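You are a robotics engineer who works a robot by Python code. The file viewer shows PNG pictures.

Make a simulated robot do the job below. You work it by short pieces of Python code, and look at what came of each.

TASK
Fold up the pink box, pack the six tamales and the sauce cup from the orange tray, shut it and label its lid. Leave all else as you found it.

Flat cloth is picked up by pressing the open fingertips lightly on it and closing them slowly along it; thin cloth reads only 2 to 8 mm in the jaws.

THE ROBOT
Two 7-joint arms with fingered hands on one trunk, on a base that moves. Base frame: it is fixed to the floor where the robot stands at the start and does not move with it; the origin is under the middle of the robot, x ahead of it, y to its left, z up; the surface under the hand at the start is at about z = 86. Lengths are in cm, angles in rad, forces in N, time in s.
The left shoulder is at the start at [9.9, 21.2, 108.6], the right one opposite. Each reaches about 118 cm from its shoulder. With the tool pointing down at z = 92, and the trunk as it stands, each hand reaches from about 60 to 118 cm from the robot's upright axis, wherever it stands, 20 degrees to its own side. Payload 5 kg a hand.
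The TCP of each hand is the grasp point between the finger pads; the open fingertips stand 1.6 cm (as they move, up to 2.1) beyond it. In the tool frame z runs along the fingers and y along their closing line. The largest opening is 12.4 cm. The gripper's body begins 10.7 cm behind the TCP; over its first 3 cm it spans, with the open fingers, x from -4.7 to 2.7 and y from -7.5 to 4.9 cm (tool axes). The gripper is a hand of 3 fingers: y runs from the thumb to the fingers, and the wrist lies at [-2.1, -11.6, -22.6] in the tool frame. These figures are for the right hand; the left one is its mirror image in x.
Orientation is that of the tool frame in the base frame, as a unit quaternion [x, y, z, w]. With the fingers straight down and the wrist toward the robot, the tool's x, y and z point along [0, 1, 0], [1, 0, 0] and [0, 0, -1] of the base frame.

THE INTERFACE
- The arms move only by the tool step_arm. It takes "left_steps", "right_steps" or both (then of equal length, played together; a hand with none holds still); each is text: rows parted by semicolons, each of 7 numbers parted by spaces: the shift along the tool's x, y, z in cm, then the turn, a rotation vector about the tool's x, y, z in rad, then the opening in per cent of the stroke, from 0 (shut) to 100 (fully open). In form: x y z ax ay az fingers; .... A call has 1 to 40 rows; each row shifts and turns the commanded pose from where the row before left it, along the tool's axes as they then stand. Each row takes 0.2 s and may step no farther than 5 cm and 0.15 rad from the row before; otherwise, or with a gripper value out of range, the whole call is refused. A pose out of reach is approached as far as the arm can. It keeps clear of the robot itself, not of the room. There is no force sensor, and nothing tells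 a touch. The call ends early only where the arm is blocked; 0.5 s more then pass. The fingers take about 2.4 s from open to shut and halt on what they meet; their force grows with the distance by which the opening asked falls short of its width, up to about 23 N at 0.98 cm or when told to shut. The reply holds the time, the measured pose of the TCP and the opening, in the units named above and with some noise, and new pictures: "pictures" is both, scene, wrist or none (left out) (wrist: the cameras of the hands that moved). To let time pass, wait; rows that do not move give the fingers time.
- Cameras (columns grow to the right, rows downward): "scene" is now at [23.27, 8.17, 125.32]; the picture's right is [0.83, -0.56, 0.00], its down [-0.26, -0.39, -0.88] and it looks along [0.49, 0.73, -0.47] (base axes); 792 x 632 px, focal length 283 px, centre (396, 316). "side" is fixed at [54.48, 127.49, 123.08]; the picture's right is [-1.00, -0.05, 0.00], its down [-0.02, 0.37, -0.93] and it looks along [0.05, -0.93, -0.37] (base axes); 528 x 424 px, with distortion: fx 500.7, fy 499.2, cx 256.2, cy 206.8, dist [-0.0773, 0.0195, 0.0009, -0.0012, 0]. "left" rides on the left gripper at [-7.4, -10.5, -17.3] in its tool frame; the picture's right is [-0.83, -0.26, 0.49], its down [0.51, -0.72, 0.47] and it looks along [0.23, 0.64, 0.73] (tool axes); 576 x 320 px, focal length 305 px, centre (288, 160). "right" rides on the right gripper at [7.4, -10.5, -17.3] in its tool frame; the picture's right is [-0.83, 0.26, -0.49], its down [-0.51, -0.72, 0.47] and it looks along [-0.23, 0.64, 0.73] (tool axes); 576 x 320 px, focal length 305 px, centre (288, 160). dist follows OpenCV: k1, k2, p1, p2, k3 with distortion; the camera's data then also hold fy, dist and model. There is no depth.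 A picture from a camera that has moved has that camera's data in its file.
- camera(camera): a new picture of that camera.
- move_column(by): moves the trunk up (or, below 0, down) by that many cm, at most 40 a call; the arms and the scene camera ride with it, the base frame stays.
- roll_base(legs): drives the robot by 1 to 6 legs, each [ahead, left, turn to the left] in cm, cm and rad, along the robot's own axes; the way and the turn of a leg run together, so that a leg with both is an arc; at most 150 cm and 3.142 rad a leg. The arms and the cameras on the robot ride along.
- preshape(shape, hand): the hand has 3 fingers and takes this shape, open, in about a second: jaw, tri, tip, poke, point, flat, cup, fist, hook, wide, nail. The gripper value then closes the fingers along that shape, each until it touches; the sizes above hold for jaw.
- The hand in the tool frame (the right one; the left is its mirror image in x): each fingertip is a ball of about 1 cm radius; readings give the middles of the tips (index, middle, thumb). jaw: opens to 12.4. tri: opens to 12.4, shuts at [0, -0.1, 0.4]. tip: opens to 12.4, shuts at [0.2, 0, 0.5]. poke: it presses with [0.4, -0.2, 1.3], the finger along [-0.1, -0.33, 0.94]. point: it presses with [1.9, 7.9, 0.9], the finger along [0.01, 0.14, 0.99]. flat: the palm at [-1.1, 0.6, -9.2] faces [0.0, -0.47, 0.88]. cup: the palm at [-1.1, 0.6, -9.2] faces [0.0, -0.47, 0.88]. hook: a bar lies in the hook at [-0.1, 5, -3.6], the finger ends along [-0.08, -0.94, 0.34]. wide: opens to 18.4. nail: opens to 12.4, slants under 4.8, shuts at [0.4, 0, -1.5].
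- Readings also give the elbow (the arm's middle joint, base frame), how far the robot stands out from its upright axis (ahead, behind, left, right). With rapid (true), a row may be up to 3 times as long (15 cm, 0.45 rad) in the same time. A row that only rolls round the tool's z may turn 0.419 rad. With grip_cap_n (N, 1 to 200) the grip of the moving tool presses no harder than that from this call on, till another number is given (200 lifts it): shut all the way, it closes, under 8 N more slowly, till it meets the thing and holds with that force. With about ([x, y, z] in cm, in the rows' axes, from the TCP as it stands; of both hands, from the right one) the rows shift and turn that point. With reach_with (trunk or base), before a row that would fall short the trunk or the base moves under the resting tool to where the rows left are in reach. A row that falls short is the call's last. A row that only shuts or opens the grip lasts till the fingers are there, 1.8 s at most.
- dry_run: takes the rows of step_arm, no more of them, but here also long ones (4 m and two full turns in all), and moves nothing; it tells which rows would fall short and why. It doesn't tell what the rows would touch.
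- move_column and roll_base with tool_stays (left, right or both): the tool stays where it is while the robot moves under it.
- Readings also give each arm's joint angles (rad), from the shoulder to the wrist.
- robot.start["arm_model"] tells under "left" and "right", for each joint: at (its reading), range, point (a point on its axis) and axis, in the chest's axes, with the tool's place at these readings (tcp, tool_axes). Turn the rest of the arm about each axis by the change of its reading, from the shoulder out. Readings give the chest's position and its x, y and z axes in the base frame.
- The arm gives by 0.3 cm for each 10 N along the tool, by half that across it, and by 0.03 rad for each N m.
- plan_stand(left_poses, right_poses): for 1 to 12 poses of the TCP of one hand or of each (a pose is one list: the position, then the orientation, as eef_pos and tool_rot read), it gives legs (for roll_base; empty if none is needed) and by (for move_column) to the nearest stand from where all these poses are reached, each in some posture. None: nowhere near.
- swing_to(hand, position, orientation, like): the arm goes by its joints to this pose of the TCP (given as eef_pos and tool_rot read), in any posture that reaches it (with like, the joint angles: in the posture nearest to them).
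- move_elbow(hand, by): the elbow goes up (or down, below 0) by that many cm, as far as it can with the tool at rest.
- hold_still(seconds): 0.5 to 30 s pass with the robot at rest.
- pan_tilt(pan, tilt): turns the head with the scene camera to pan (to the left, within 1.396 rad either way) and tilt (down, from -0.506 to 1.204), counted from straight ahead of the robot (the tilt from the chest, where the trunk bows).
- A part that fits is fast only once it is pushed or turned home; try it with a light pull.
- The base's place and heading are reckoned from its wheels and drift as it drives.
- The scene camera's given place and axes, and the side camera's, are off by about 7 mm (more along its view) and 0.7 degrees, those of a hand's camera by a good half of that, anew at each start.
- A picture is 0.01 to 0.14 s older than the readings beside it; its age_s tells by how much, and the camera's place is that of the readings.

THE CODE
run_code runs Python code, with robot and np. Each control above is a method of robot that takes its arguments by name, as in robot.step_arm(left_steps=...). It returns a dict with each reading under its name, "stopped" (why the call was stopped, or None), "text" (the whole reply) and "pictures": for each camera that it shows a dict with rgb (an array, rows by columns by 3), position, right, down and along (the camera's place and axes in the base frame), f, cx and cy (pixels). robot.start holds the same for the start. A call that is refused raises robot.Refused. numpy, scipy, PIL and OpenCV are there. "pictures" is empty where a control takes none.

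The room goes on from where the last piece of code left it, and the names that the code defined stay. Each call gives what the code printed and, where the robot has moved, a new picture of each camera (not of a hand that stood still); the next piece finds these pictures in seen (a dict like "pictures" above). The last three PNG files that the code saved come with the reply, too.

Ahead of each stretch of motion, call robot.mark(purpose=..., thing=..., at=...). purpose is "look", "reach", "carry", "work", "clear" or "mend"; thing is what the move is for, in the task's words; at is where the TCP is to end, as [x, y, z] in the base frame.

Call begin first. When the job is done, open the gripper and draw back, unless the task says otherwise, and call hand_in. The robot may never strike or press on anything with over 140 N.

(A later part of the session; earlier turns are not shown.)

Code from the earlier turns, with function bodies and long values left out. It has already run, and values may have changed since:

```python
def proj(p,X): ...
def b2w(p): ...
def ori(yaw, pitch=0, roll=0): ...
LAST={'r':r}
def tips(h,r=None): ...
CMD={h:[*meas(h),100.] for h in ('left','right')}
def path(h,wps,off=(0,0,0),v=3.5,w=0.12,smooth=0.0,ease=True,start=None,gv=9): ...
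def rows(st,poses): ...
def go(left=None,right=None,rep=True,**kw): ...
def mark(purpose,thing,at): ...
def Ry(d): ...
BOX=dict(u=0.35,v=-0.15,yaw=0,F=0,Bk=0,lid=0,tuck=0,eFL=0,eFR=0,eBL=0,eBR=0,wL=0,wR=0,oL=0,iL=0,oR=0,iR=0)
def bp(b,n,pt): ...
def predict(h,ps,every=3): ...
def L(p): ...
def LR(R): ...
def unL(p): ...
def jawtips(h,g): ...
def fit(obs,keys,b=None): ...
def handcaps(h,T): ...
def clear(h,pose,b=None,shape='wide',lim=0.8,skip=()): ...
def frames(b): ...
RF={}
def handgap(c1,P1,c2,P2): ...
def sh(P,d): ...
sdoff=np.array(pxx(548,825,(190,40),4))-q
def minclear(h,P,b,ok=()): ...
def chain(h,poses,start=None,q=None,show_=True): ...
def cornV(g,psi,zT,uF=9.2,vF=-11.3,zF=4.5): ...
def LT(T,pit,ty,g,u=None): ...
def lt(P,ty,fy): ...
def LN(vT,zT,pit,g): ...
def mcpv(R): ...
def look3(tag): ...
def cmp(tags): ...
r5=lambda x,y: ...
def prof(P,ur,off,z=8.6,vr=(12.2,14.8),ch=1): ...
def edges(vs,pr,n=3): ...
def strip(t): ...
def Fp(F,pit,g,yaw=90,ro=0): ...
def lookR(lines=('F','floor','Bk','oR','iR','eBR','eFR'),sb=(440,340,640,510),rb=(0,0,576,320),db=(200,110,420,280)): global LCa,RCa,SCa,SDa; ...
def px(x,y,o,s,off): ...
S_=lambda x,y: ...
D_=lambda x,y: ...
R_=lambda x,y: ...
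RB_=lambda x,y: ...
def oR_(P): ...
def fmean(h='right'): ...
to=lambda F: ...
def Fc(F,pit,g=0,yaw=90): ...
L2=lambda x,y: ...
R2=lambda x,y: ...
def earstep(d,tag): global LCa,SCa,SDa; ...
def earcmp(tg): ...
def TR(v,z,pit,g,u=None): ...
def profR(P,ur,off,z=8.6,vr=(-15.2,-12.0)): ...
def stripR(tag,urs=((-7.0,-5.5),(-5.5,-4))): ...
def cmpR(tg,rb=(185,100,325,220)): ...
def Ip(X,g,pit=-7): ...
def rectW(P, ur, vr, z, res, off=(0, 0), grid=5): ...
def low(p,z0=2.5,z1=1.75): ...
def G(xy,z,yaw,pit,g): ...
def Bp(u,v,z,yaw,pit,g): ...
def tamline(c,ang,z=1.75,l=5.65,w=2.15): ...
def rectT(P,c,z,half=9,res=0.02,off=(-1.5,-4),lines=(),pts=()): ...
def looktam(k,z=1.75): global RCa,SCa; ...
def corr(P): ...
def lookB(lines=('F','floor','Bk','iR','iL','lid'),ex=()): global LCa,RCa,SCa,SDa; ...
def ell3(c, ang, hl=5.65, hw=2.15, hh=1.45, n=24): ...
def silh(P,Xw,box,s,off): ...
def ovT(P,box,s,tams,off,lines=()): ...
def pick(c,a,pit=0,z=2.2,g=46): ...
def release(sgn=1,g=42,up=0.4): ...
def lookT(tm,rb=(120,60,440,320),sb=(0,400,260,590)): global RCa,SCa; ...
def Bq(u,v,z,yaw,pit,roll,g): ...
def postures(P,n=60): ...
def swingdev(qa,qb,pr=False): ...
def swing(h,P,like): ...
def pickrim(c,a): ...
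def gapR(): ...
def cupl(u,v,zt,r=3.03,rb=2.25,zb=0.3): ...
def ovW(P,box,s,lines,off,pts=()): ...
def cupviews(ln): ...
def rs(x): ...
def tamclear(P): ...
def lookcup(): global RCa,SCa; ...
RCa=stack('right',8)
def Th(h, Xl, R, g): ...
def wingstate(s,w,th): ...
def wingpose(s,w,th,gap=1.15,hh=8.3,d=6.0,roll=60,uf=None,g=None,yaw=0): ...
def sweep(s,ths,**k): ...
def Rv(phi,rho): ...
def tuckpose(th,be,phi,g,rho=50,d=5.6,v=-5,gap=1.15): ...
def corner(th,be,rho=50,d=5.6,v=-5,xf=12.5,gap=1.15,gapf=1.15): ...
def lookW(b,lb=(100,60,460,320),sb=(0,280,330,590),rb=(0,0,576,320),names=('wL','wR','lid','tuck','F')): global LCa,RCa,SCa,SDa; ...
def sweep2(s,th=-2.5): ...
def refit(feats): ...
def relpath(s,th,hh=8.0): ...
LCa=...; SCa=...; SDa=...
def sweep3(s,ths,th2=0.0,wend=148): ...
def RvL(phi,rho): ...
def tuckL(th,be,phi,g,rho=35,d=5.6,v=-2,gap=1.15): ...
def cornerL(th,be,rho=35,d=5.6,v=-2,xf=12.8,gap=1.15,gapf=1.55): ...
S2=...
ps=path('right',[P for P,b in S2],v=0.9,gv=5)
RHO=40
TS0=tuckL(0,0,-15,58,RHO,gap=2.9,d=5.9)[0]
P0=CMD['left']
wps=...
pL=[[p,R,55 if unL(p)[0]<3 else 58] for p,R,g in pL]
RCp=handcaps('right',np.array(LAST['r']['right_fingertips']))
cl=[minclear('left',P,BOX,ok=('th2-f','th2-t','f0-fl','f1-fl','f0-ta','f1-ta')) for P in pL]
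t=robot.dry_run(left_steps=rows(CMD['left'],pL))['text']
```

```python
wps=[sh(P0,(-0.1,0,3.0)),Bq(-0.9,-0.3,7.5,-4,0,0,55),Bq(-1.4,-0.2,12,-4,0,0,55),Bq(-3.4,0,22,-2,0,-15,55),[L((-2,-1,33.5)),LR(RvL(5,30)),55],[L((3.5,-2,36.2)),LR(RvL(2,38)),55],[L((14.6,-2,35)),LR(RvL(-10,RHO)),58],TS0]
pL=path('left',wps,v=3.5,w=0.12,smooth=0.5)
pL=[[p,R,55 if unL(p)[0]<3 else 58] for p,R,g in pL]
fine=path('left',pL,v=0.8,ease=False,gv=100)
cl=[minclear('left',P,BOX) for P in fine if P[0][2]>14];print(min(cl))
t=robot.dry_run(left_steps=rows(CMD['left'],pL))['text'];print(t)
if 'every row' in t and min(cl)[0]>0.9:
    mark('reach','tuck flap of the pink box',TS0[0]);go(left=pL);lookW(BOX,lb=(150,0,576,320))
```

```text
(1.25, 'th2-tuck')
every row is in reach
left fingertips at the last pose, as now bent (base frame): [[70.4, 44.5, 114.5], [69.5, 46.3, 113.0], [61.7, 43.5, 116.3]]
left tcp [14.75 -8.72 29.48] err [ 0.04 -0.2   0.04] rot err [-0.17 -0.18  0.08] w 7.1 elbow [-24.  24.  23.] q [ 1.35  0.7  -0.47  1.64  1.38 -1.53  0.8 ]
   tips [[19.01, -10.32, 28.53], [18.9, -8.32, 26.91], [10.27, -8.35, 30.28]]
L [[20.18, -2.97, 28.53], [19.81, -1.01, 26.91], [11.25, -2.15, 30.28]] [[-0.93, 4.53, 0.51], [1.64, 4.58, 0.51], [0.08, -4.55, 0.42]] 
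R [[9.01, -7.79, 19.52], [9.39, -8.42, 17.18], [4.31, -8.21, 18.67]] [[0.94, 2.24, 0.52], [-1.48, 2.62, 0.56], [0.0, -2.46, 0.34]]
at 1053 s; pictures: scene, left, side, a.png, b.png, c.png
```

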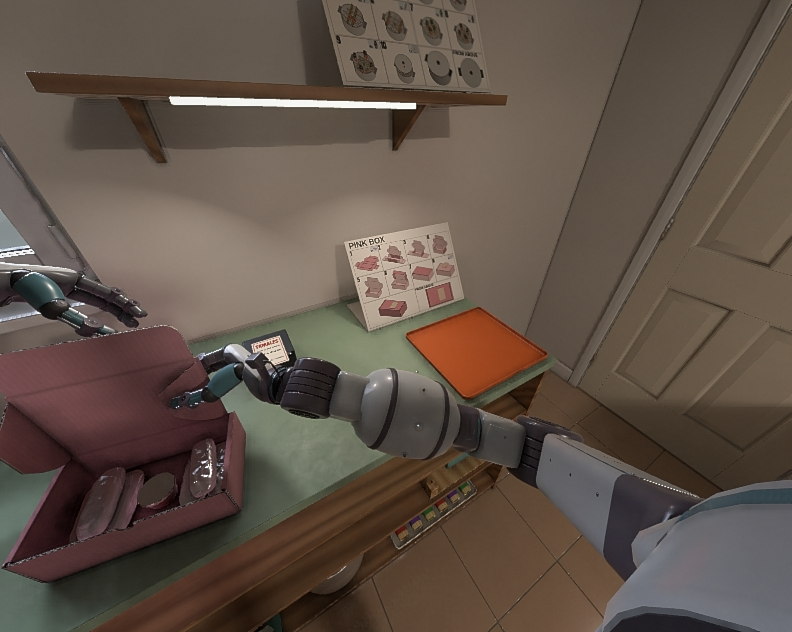

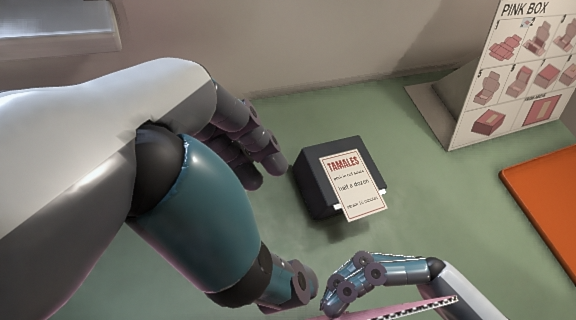

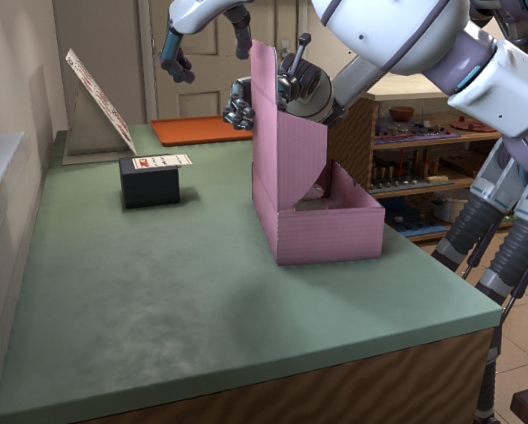

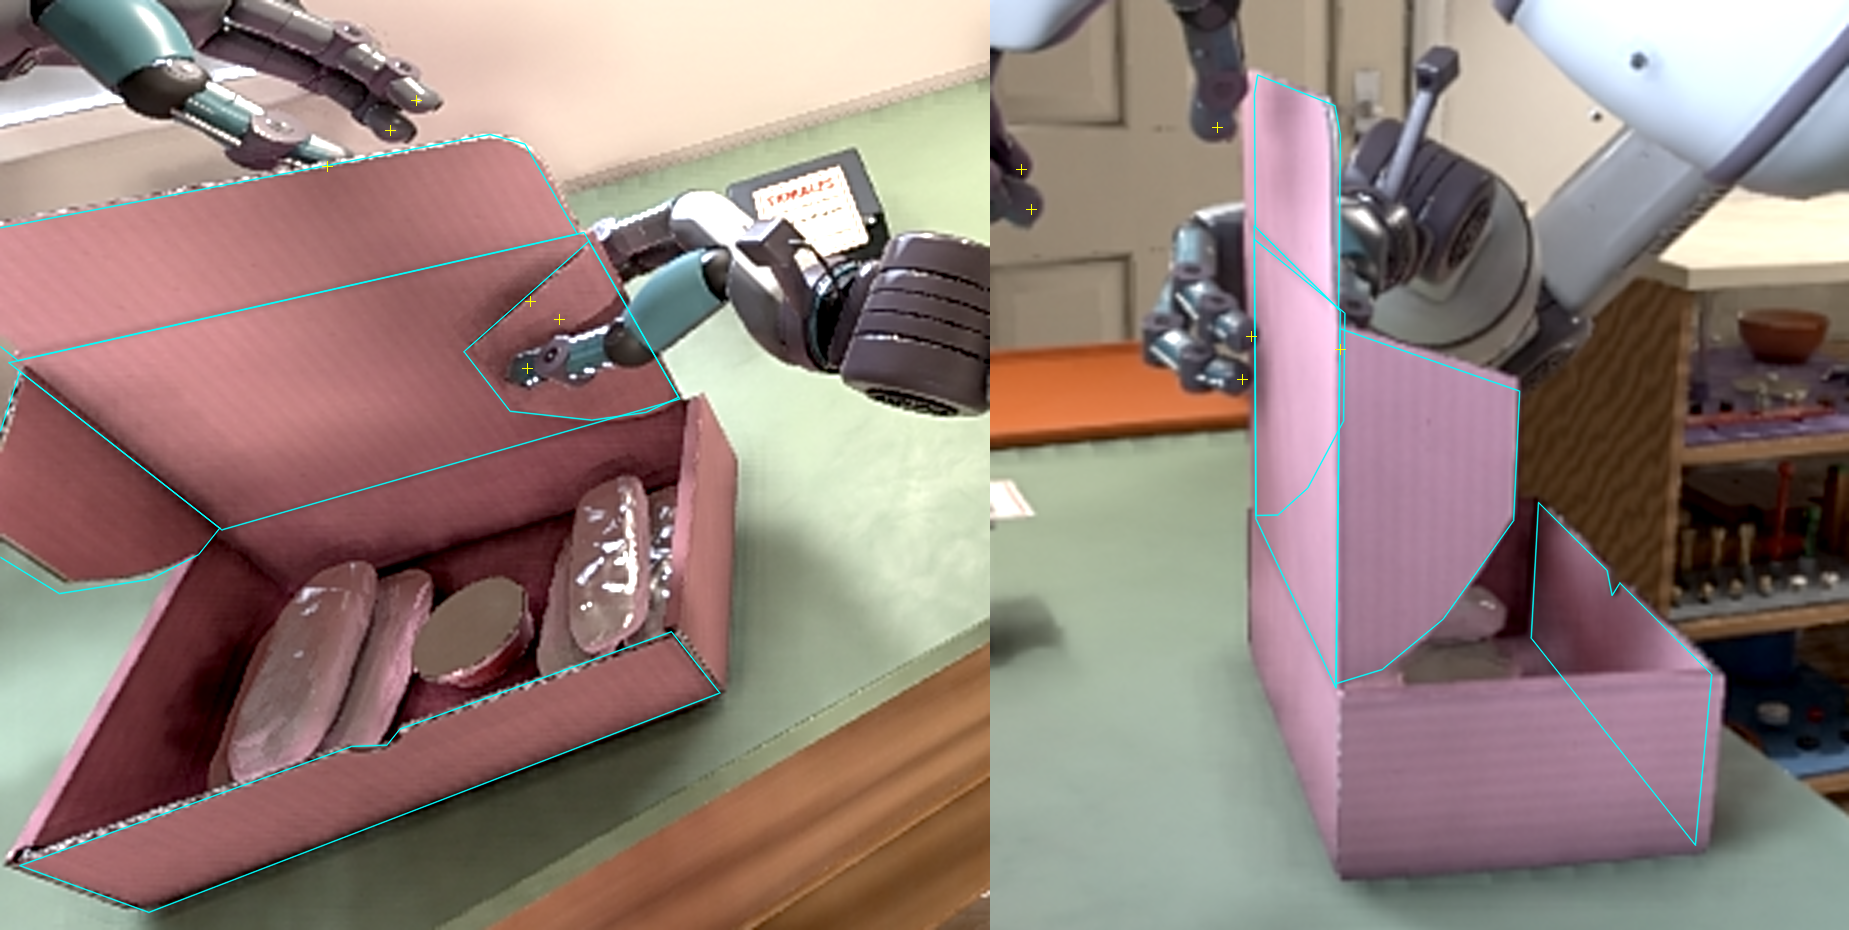

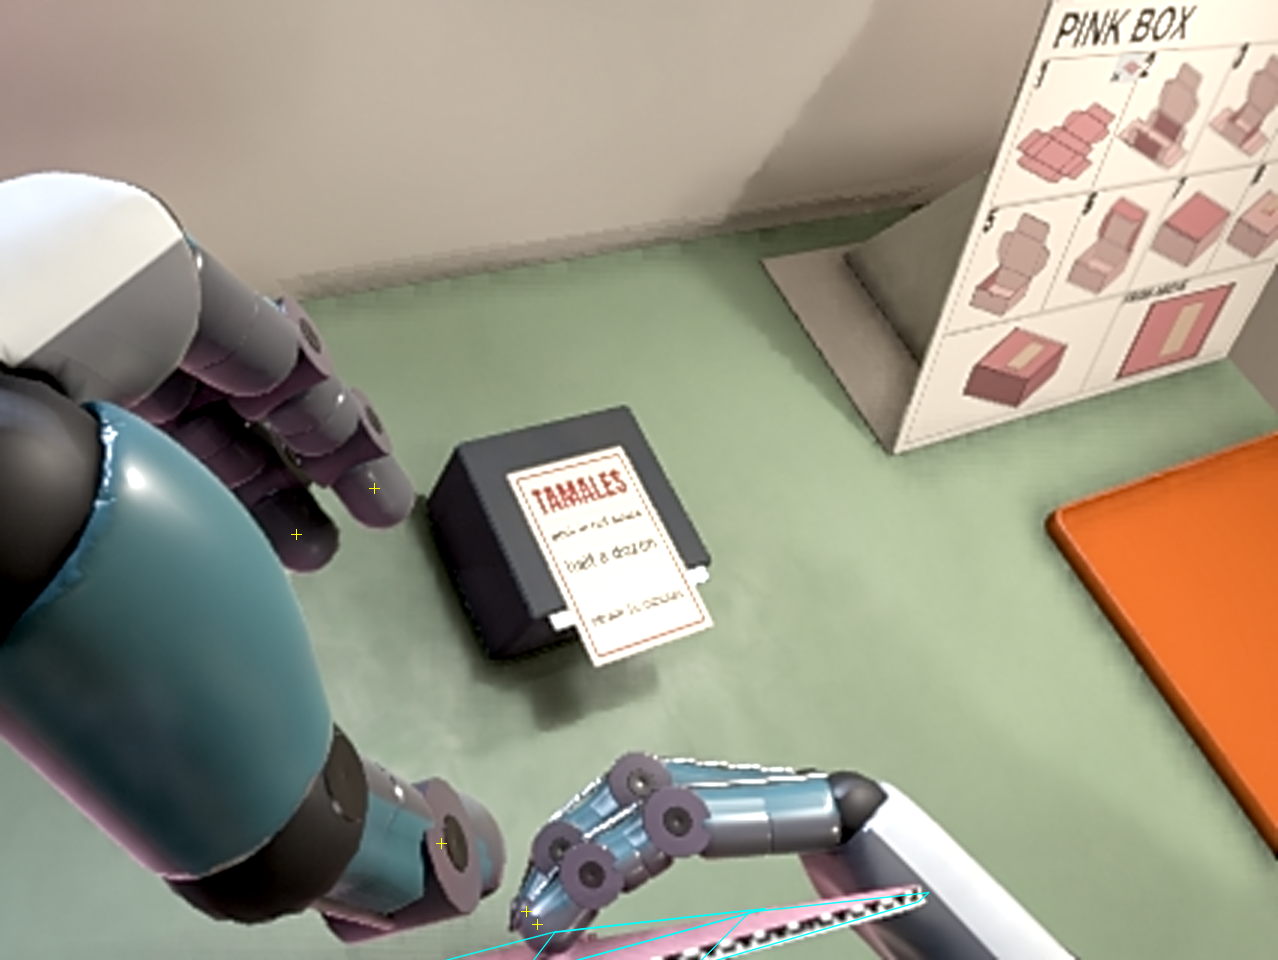

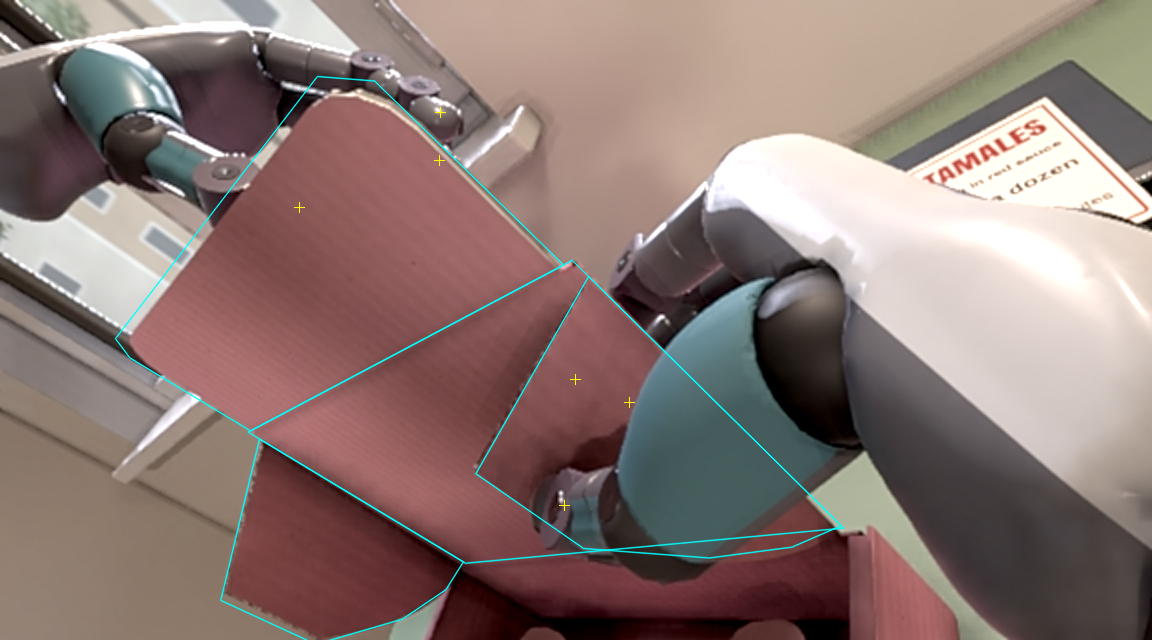

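```python
RF['labL']=LCa;RF['labS']=SCa;RF['labD']=SDa;RF['labR']=RCa
TW=[tuckL(th,be,-15,58,RHO,d=d,v=v) for th,be,d,v in ((0,0,6.1,-2.3),(1,15,6.05,-2.5),(2,30,5.95,-2.5),(2.5,45,5.8,-2.5),(2.5,60,5.65,-2.5))]
pL=path('left',[P for P,b in TW],v=1.1)
mark('work','tuck flap of the pink box',cornerL(0,108,RHO)[0][0]);go(left=pL);lookW(TW[-1][1],lb=(150,0,576,320))
```

```text
left tcp [ 6.74 -8.07 27.16] err [ 0.1  -0.1   0.01] rot err [-0.04 -0.11  0.11] w 6.97 elbow [-30.  28.  21.] q [ 1.19  0.81 -0.4   1.87  1.42 -1.5   0.89]
   tips [[11.0, -9.67, 26.2], [10.88, -7.67, 24.59], [2.33, -7.78, 28.12]]
L [[12.15, -3.36, 26.2], [11.77, -1.39, 24.59], [3.31, -2.62, 28.12]] [[-0.93, 4.53, 0.51], [1.64, 4.58, 0.51], [-0.08, -4.51, 0.34]] 
R [[9.17, -7.85, 19.41], [9.13, -8.45, 17.09], [3.41, -8.18, 18.42]] [[0.92, 2.66, 0.49], [-1.48, 2.62, 0.56], [-0.12, -3.1, 0.44]]
at 1056 s; pictures: scene, right, left, side, a.png, b.png, c.png
```

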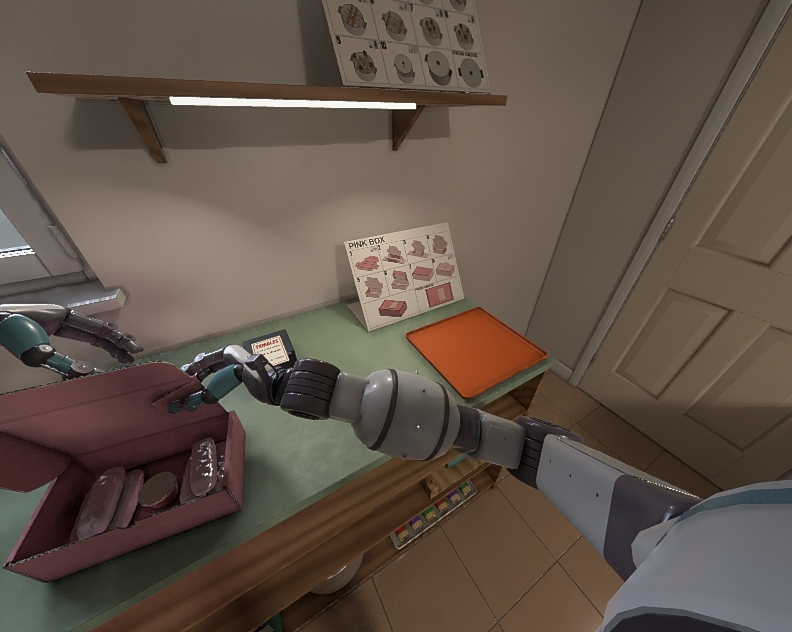

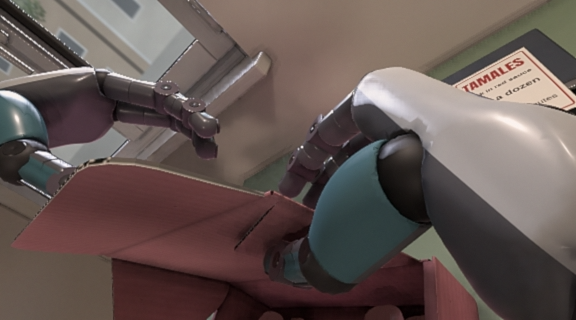

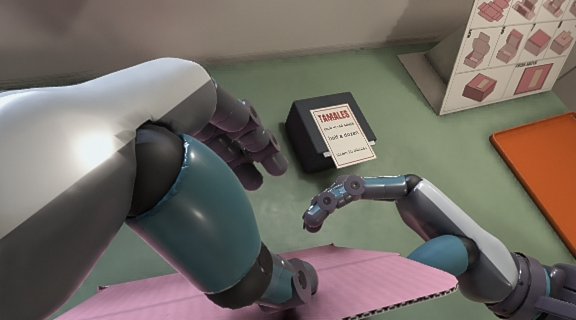

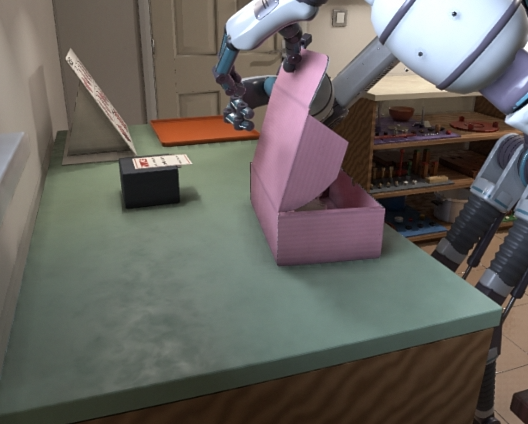

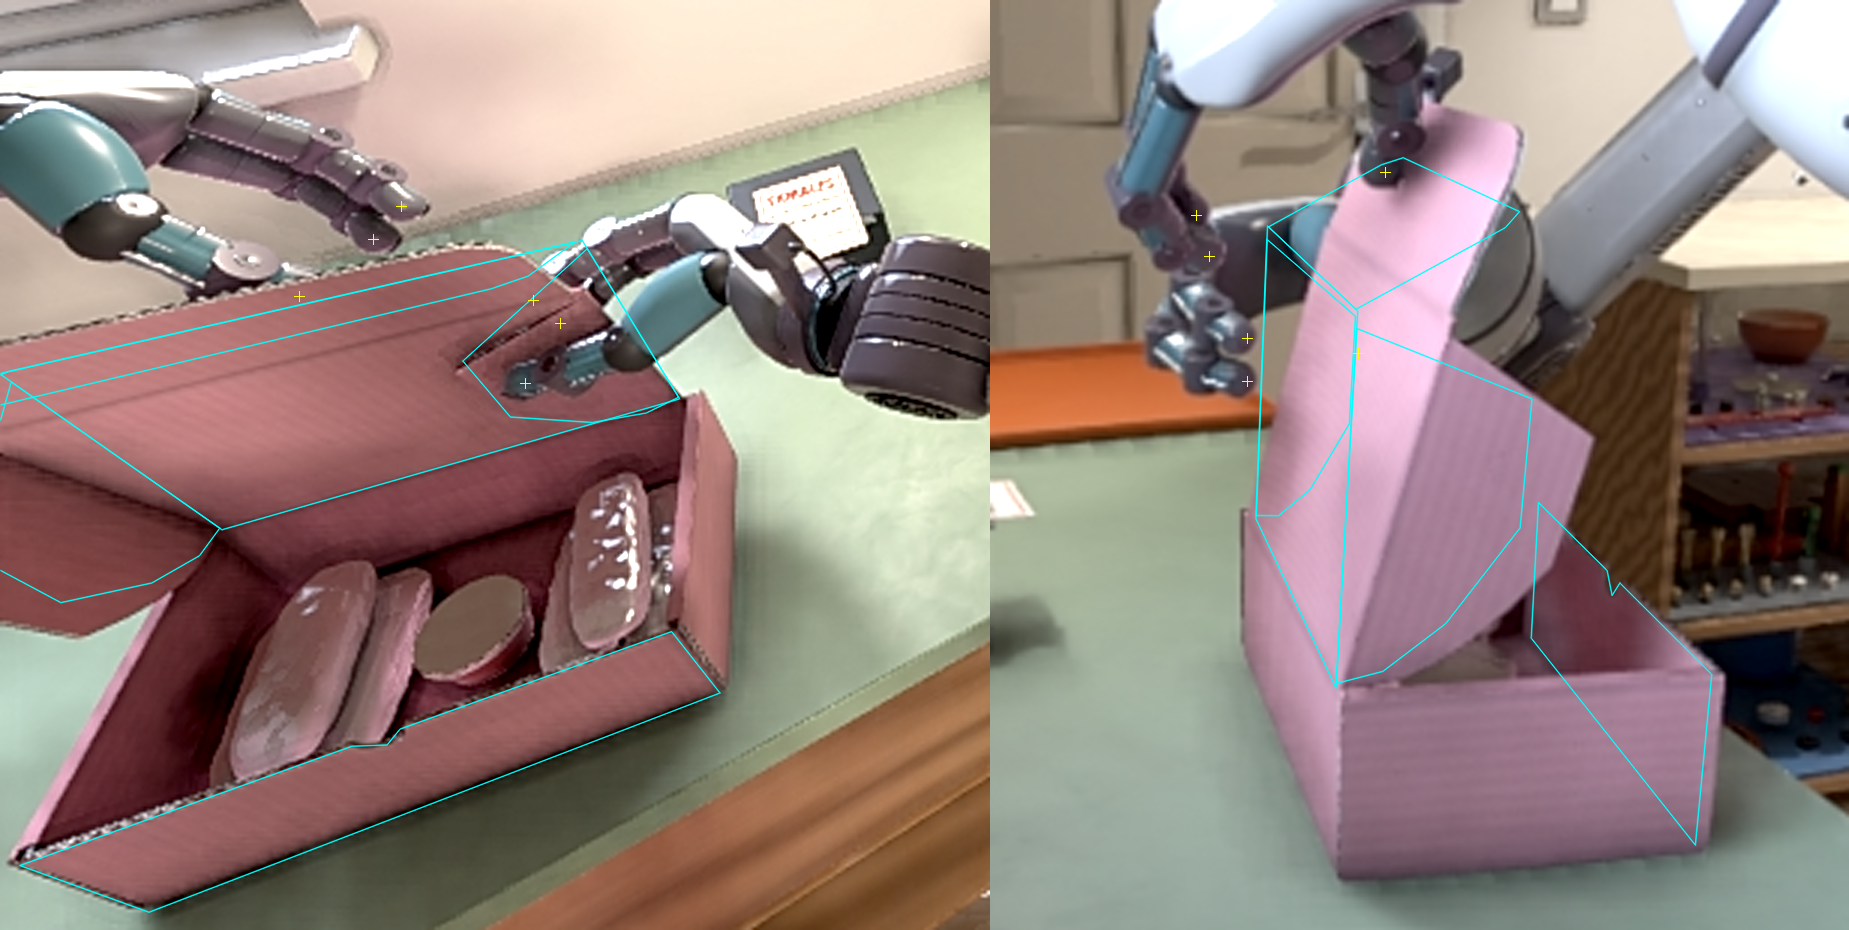

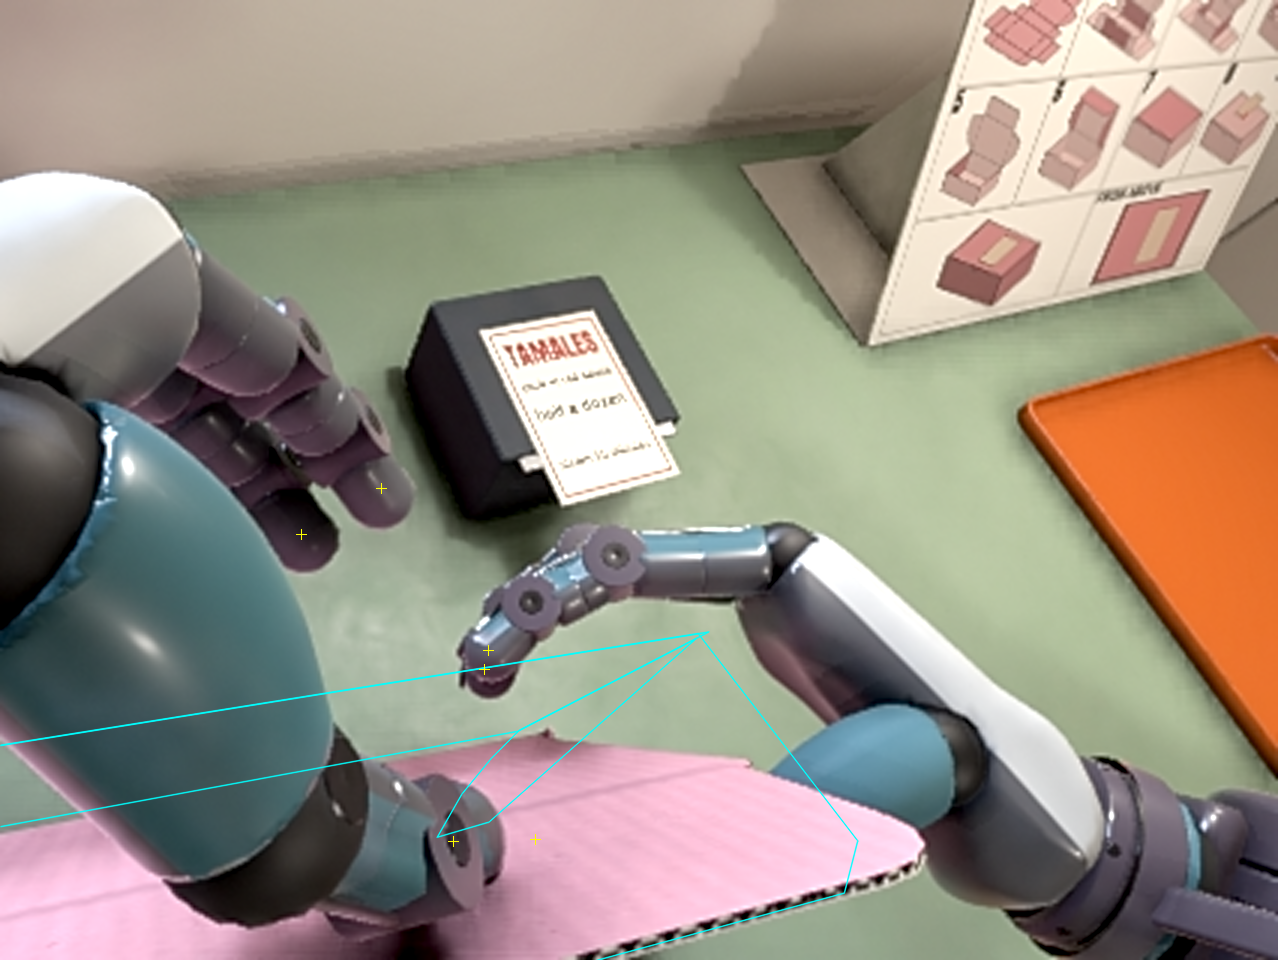

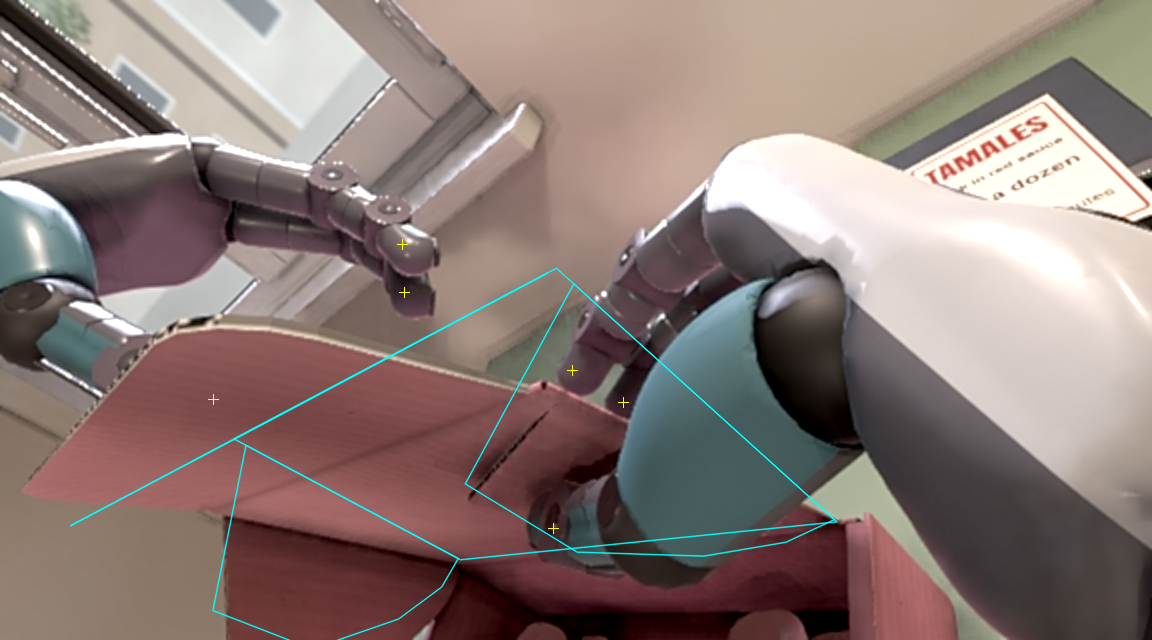

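```python
sd=lambda x,y:px(x-990,y,(180,20),3.58,sdoff)
rc=lambda x,y:px(x,y,(0,0),2,(-1.5,-4))
sc=lambda x,y:px(x,y,(0,280),3,(0.3,-1.5))
lc=lambda x,y:px(x,y,(150,0),3,(-6,-8))
obs=[(SDa,('lid',(16,12.55)),sd(1452,322)),(SDa,('wL',(12.5,7.5)),sd(1593,437)),(SDa,('tuck',(6.7,12.2)),sd(1520,150)),(SDa,('floor',(8.2,14)),sd(1340,880)),(SDa,('floor',(8.2,-14)),sd(1243,645)),(SDa,('floor',(-8.2,14)),sd(1706,850)),
 (RCa,('lid',(16,-12.55)),rc(543,383)),(RCa,('wR',(12.5,-7.5)),rc(470,497)),(RCa,('tuck',(7.3,11.8)),rc(25,490)),(RCa,('tuck',(7.3,-11.6)),rc(190,325)),(RCa,('lid',(16,12.55)),rc(215,515)),(SCa,('lid',(16,-12.55)),sc(585,288))]
f=fit(obs,['u','v','yaw','lid','tuck','wR'],dict(BOX,lid=17,tuck=10,wR=170))
b=dict(BOX,**f);print([np.round(proj(p,b2w(bp(b,*m)))-np.array(q),1) for p,m,q in obs])
T=frames(b);print('L thumb in tuck frame',((tips('left')[2]-T['tuck'][0])@T['tuck'][1]).round(2),'R thumb in wing frame',((tips('right')[2]-T['wR'][0])@T['wR'][1]).round(2))
print(LAST['r']['text'])
```

```text
{'u': -0.2, 'v': -5.2, 'yaw': -7.3, 'lid': 17.2, 'tuck': 7.9, 'wR': 172.0} res 6.2
[array([-2.2,  0.6]), array([-3.1,  4.2]), array([-0.8,  4.8]), array([-3.3, -1.7]), array([0.2, 0.7]), array([-5.2, -0.8]), array([ 0.7, -0.1]), array([0.2, 0. ]), array([-6.2,  3.1]), array([-3.8, -3.5]), array([-5.6, -4.3]), array([-0.7,  0.6])]
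L thumb in tuck frame [ 4.24 -2.27 -1.29] R thumb in wing frame [11.08 -4.96 -1.41]
time: 1055.7
left_eef_pos: [58.25, 42.51, 113.16]
left_tool_rot: [0.555, 0.75, -0.309, 0.186]
left_gripper_width: 6.97
left_shape: jaw
left_fingertips: [[-0.93, 4.53, 0.51], [1.64, 4.58, 0.51], [-0.08, -4.51, 0.34]]
left_joint angles: [1.189, 0.815, -0.398, 1.873, 1.415, -1.499, 0.89]
left_elbow: [11.89, 64.42, 107.09]
right_eef_pos: [58.3, 36.15, 104.66]
right_tool_rot: [0.506, 0.618, 0.382, -0.465]
right_gripper_width: 3.43
right_shape: jaw
right_fingertips: [[0.92, 2.66, 0.49], [-1.48, 2.62, 0.56], [-0.12, -3.1, 0.44]]
right_joint angles: [0.974, 0.517, -0.853, 2.072, 0.36, -0.689, 1.845]
right_elbow: [41.86, -28.59, 93.76]
left joints allow a turn about the tool's z of: [3.142, -2.793]
trunk travel left (down, up): [-47.5, 8.8]
robot x, y, heading: [-1.13, 1.91, 0.328]
stands out: [78.8, 26.0, 64.7, 51.6]
chest position: [2.59, 3.29, 129.36]
chest axes: [[0.8735, 0.2937, -0.3882], [-0.3187, 0.9479, 0.0], [0.368, 0.1237, 0.9216]]
head pan, tilt: [-0.501, 0.621]
at 1056 s; pictures: none, as the robot has not moved
```

```python
BOX.update(u=-0.4,v=-4.85,yaw=-7.0,lid=17.5,wR=172,tuck=8)
TW=[tuckL(th,be,ph,58,RHO,d=d,v=-3.0) for th,be,ph,d in ((17.5,8,-15,5.2),(18,12,-14.5,5.9),(19,22,-13,6.1),(19.5,34,-12,6.0),(19.5,45,-10,5.9))]
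print([clear('left',P,b,shape='jaw',lim=0.3) for P,b in TW])
pL=path('left',[P for P,b in TW],v=0.9)
go(left=pL);lookW(TW[-1][1],lb=(150,0,576,320))
```

```text
[{'th2-tuck': 0.01}, {'th2-tuck': 0.01}, {'th2-tuck': 0.01}, {'th2-tuck': 0.01}, {'th2-tuck': 0.01}]
left tcp [ 2.02 -8.   26.7 ] err [ 0.1 -0.1  0.1] rot err [ 0.02  0.1  -0.13] w 7.41 elbow [-35.  30.  20.] q [ 1.05  0.89 -0.31  2.04  1.41 -1.41  0.92]
   tips [[6.35, -9.59, 26.11], [6.36, -7.6, 24.47], [-2.86, -7.73, 27.31]]
L [[7.28, -3.88, 26.11], [7.04, -1.91, 24.47], [-2.09, -3.16, 27.31]] [[-0.93, 4.53, 0.51], [1.64, 4.58, 0.51], [-0.1, -4.9, 0.42]] 
R [[9.21, -7.86, 19.38], [9.17, -8.45, 17.06], [3.9, -8.23, 18.46]] [[0.92, 2.66, 0.49], [-1.48, 2.62, 0.56], [-0.08, -2.65, 0.33]]
at 1058 s; pictures: scene, left, side, a.png, b.png, c.png
```

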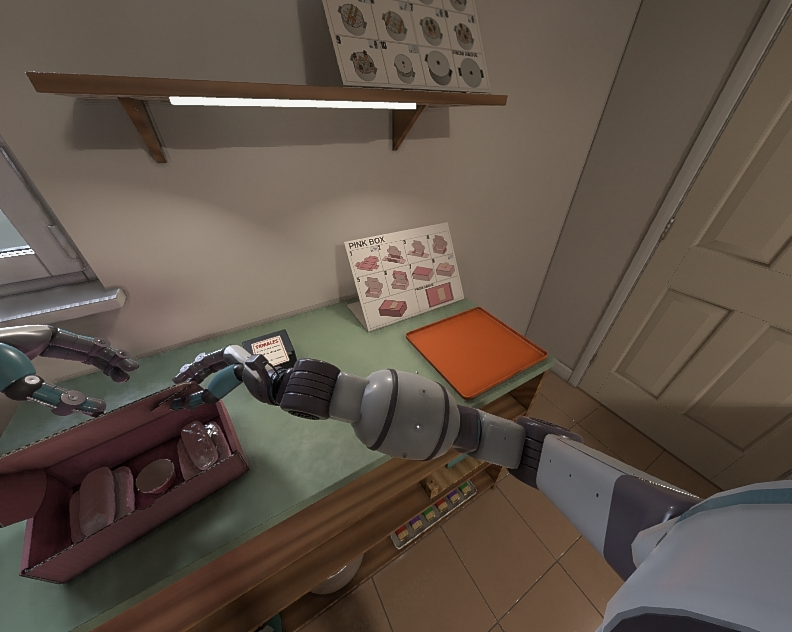

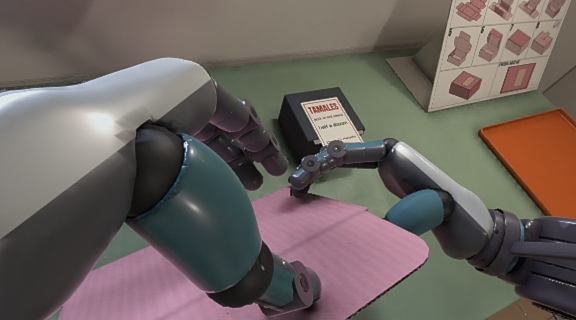

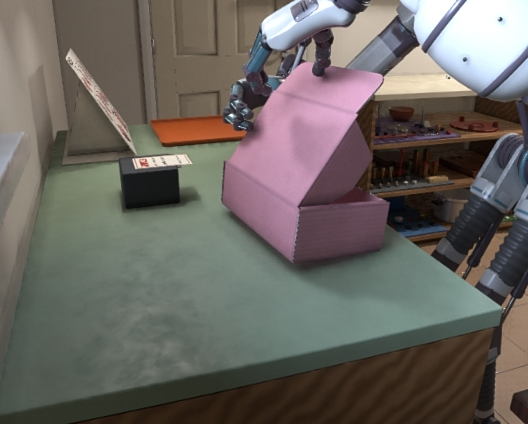

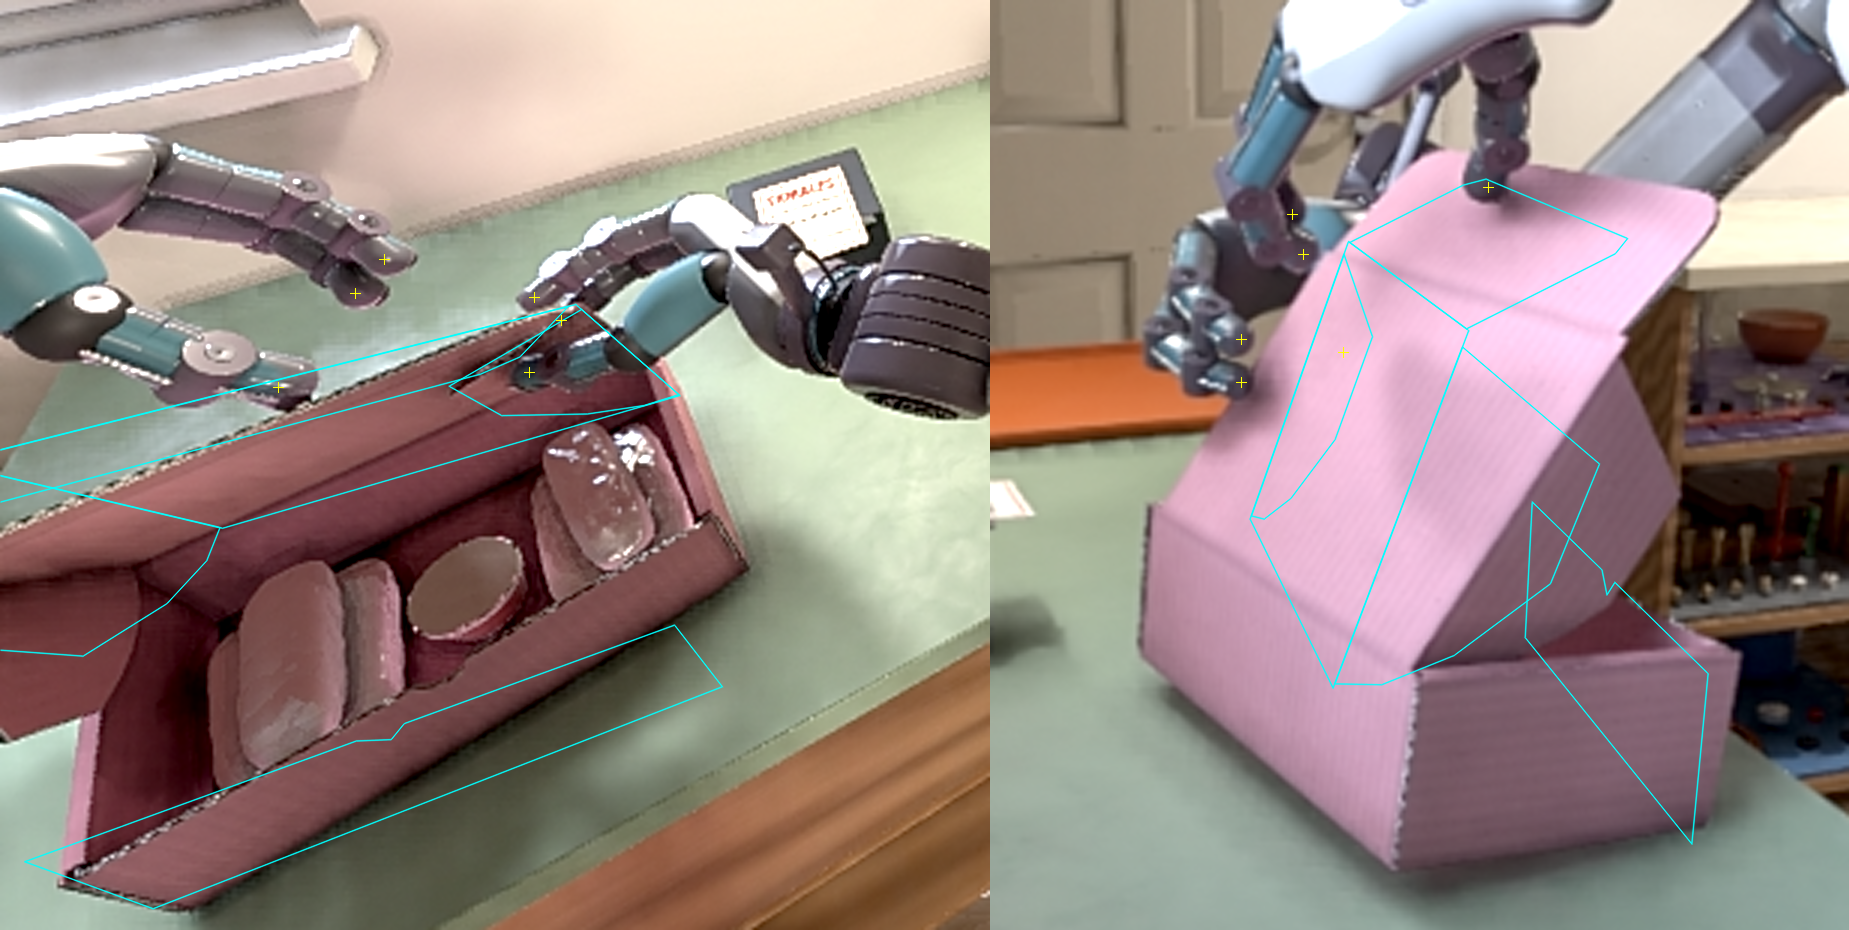

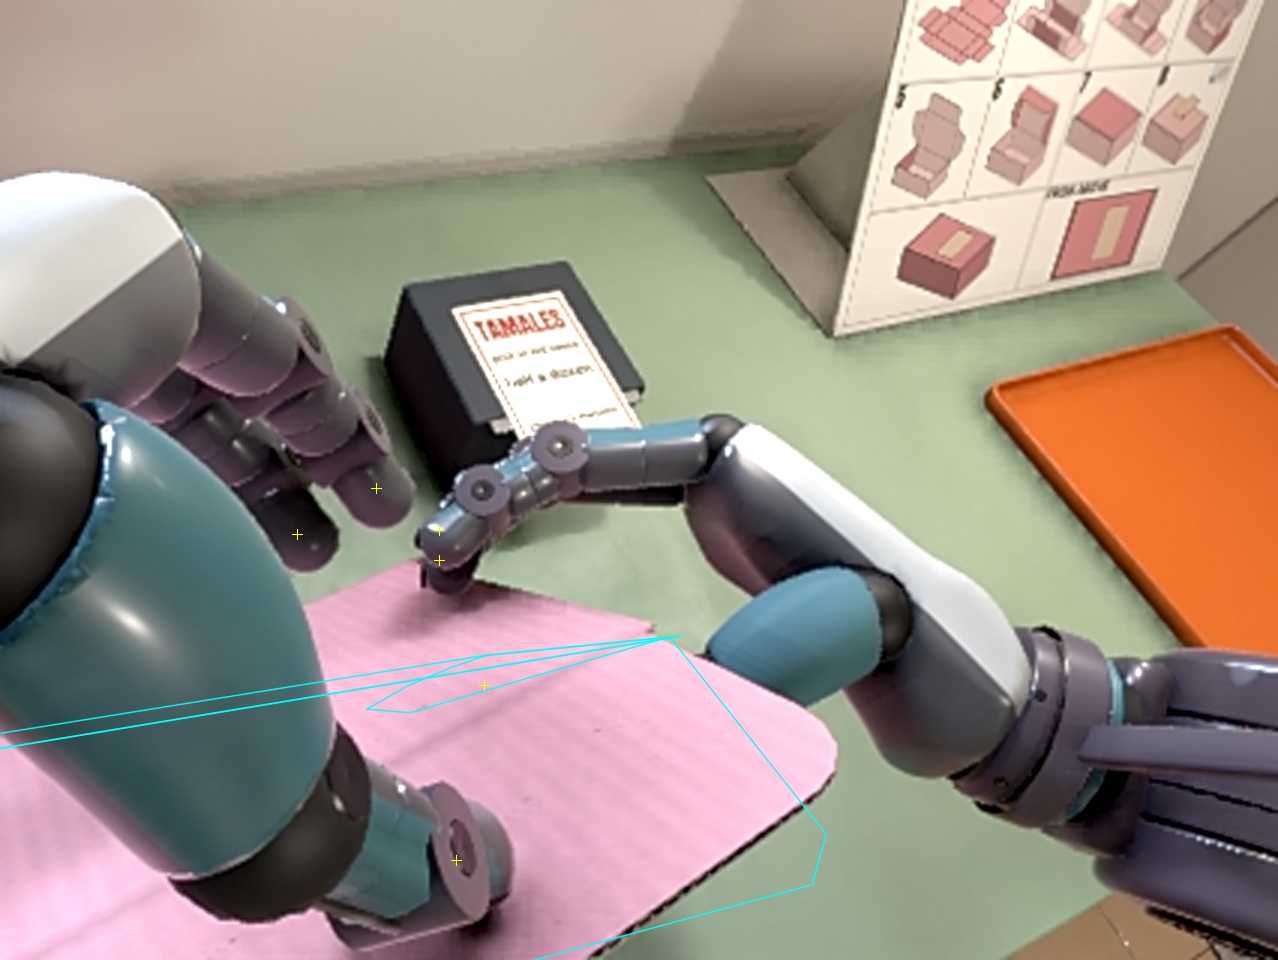

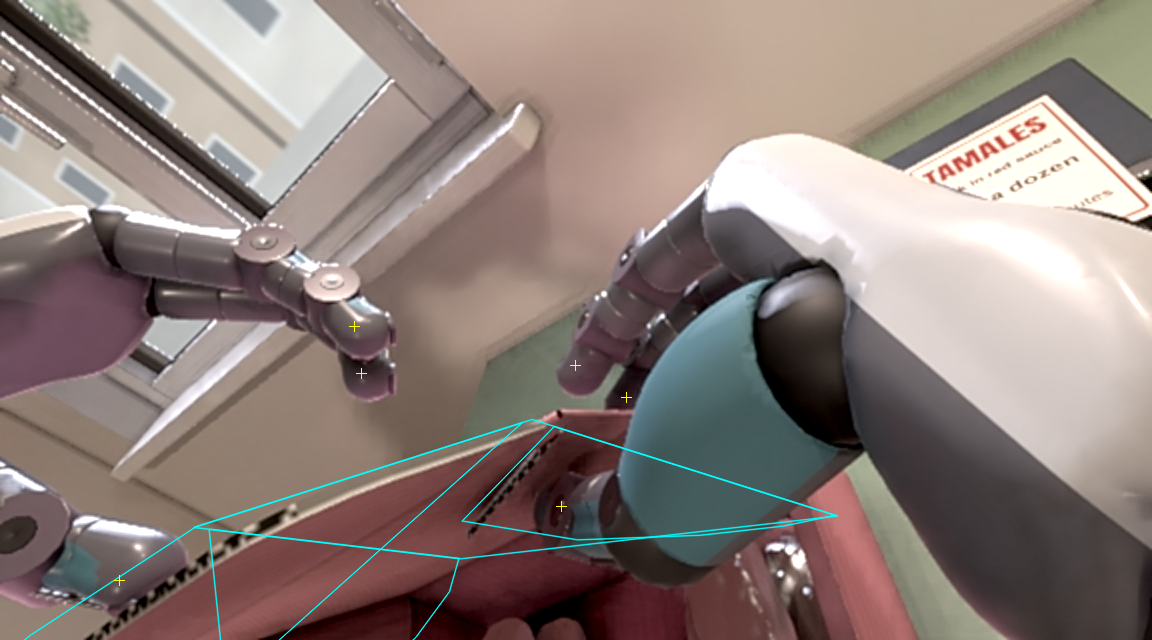

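```python
obs=[(SDa,('lid',(16,12.55)),sd(1622,338)),(SDa,('wL',(12.5,7.5)),sd(1680,495)),(SDa,('tuck',(6.7,12.2)),sd(1718,212)),(SDa,('floor',(8.2,14)),sd(1396,868)),(SDa,('floor',(8.2,-14)),sd(1140,655)),(SDa,('floor',(-8.2,14)),sd(1712,822)),
 (SDa,('Bk',(8.3,-14)),sd(1150,505)),(SDa,('Bk',(8.3,14)),sd(1415,672)),(SDa,('F',(-8.3,14)),sd(1740,655)),
 (RCa,('lid',(16,-12.55)),rc(560,412)),(RCa,('wR',(12.5,-7.5)),rc(472,535)),(LCa,('lid',(16,-12.55)),lc(652,627)),(LCa,('tuck',(7.35,-11.7)),lc(836,765)),
 (SCa,('F',(-8.3,-13.6)),sc(708,513)),(SCa,('F',(-8.3,13.6)),sc(60,883)),(SCa,('floor',(-8.2,-13.8)),sc(748,568)),(SCa,('floor',(-8.2,13.8)),sc(190,910))]
f=fit(obs,['u','v','yaw','pit','roll','z','lid','tuck','wR'],dict(BOX,yaw=10,u=2,lid=30,tuck=13,wR=170))
b=dict(BOX,**f);print([np.round(proj(p,b2w(bp(b,*m)))-np.array(q),1).tolist() for p,m,q in obs])
T=frames(b);tf=lambda n,X:((X-T[n][0])@T[n][1]).round(2)
print('L thumb in tuck',tf('tuck',tips('left')[2]),'R tips in lid',[tf('lid',t) for t in tips('right')])
print('floor corners',[bp(b,'floor',(x,y)).round(1) for x in (8.2,-8.2) for y in (14,-14)])
```

```text
{'u': 2.3, 'v': -4.2, 'yaw': 10.3, 'pit': -6.3, 'roll': 0.9, 'z': 0.9, 'lid': 32.5, 'tuck': 12.2, 'wR': 171.3} res 4.3
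[[-1.3, 0.2], [-2.1, 1.7], [0.3, 4.2], [-0.2, -1.8], [0.3, -0.1], [-2.7, 0.2], [0.5, 0.7], [0.9, 0.4], [-1.9, -0.9], [0.7, 0.6], [-2.5, 1.1], [-3.5, -2.0], [4.3, -1.6], [0.3, 1.0], [1.3, 0.4], [-0.6, 0.4], [-2.5, 1.9]]
L thumb in tuck [ 5.24 -2.13 -1.76] R tips in lid [array([  9.53, -10.1 ,  -3.04]), array([  7.86, -10.69,  -1.42]), array([12.04, -8.89,  1.59])]
floor corners [array([ 7.9, 11. ,  2.2]), array([ 12.9, -16.5,   1.7]), array([-8.2,  8.1,  0.4]), array([ -3.2, -19.4,  -0.1])]
at 1058 s; pictures: none, as the robot has not moved
```

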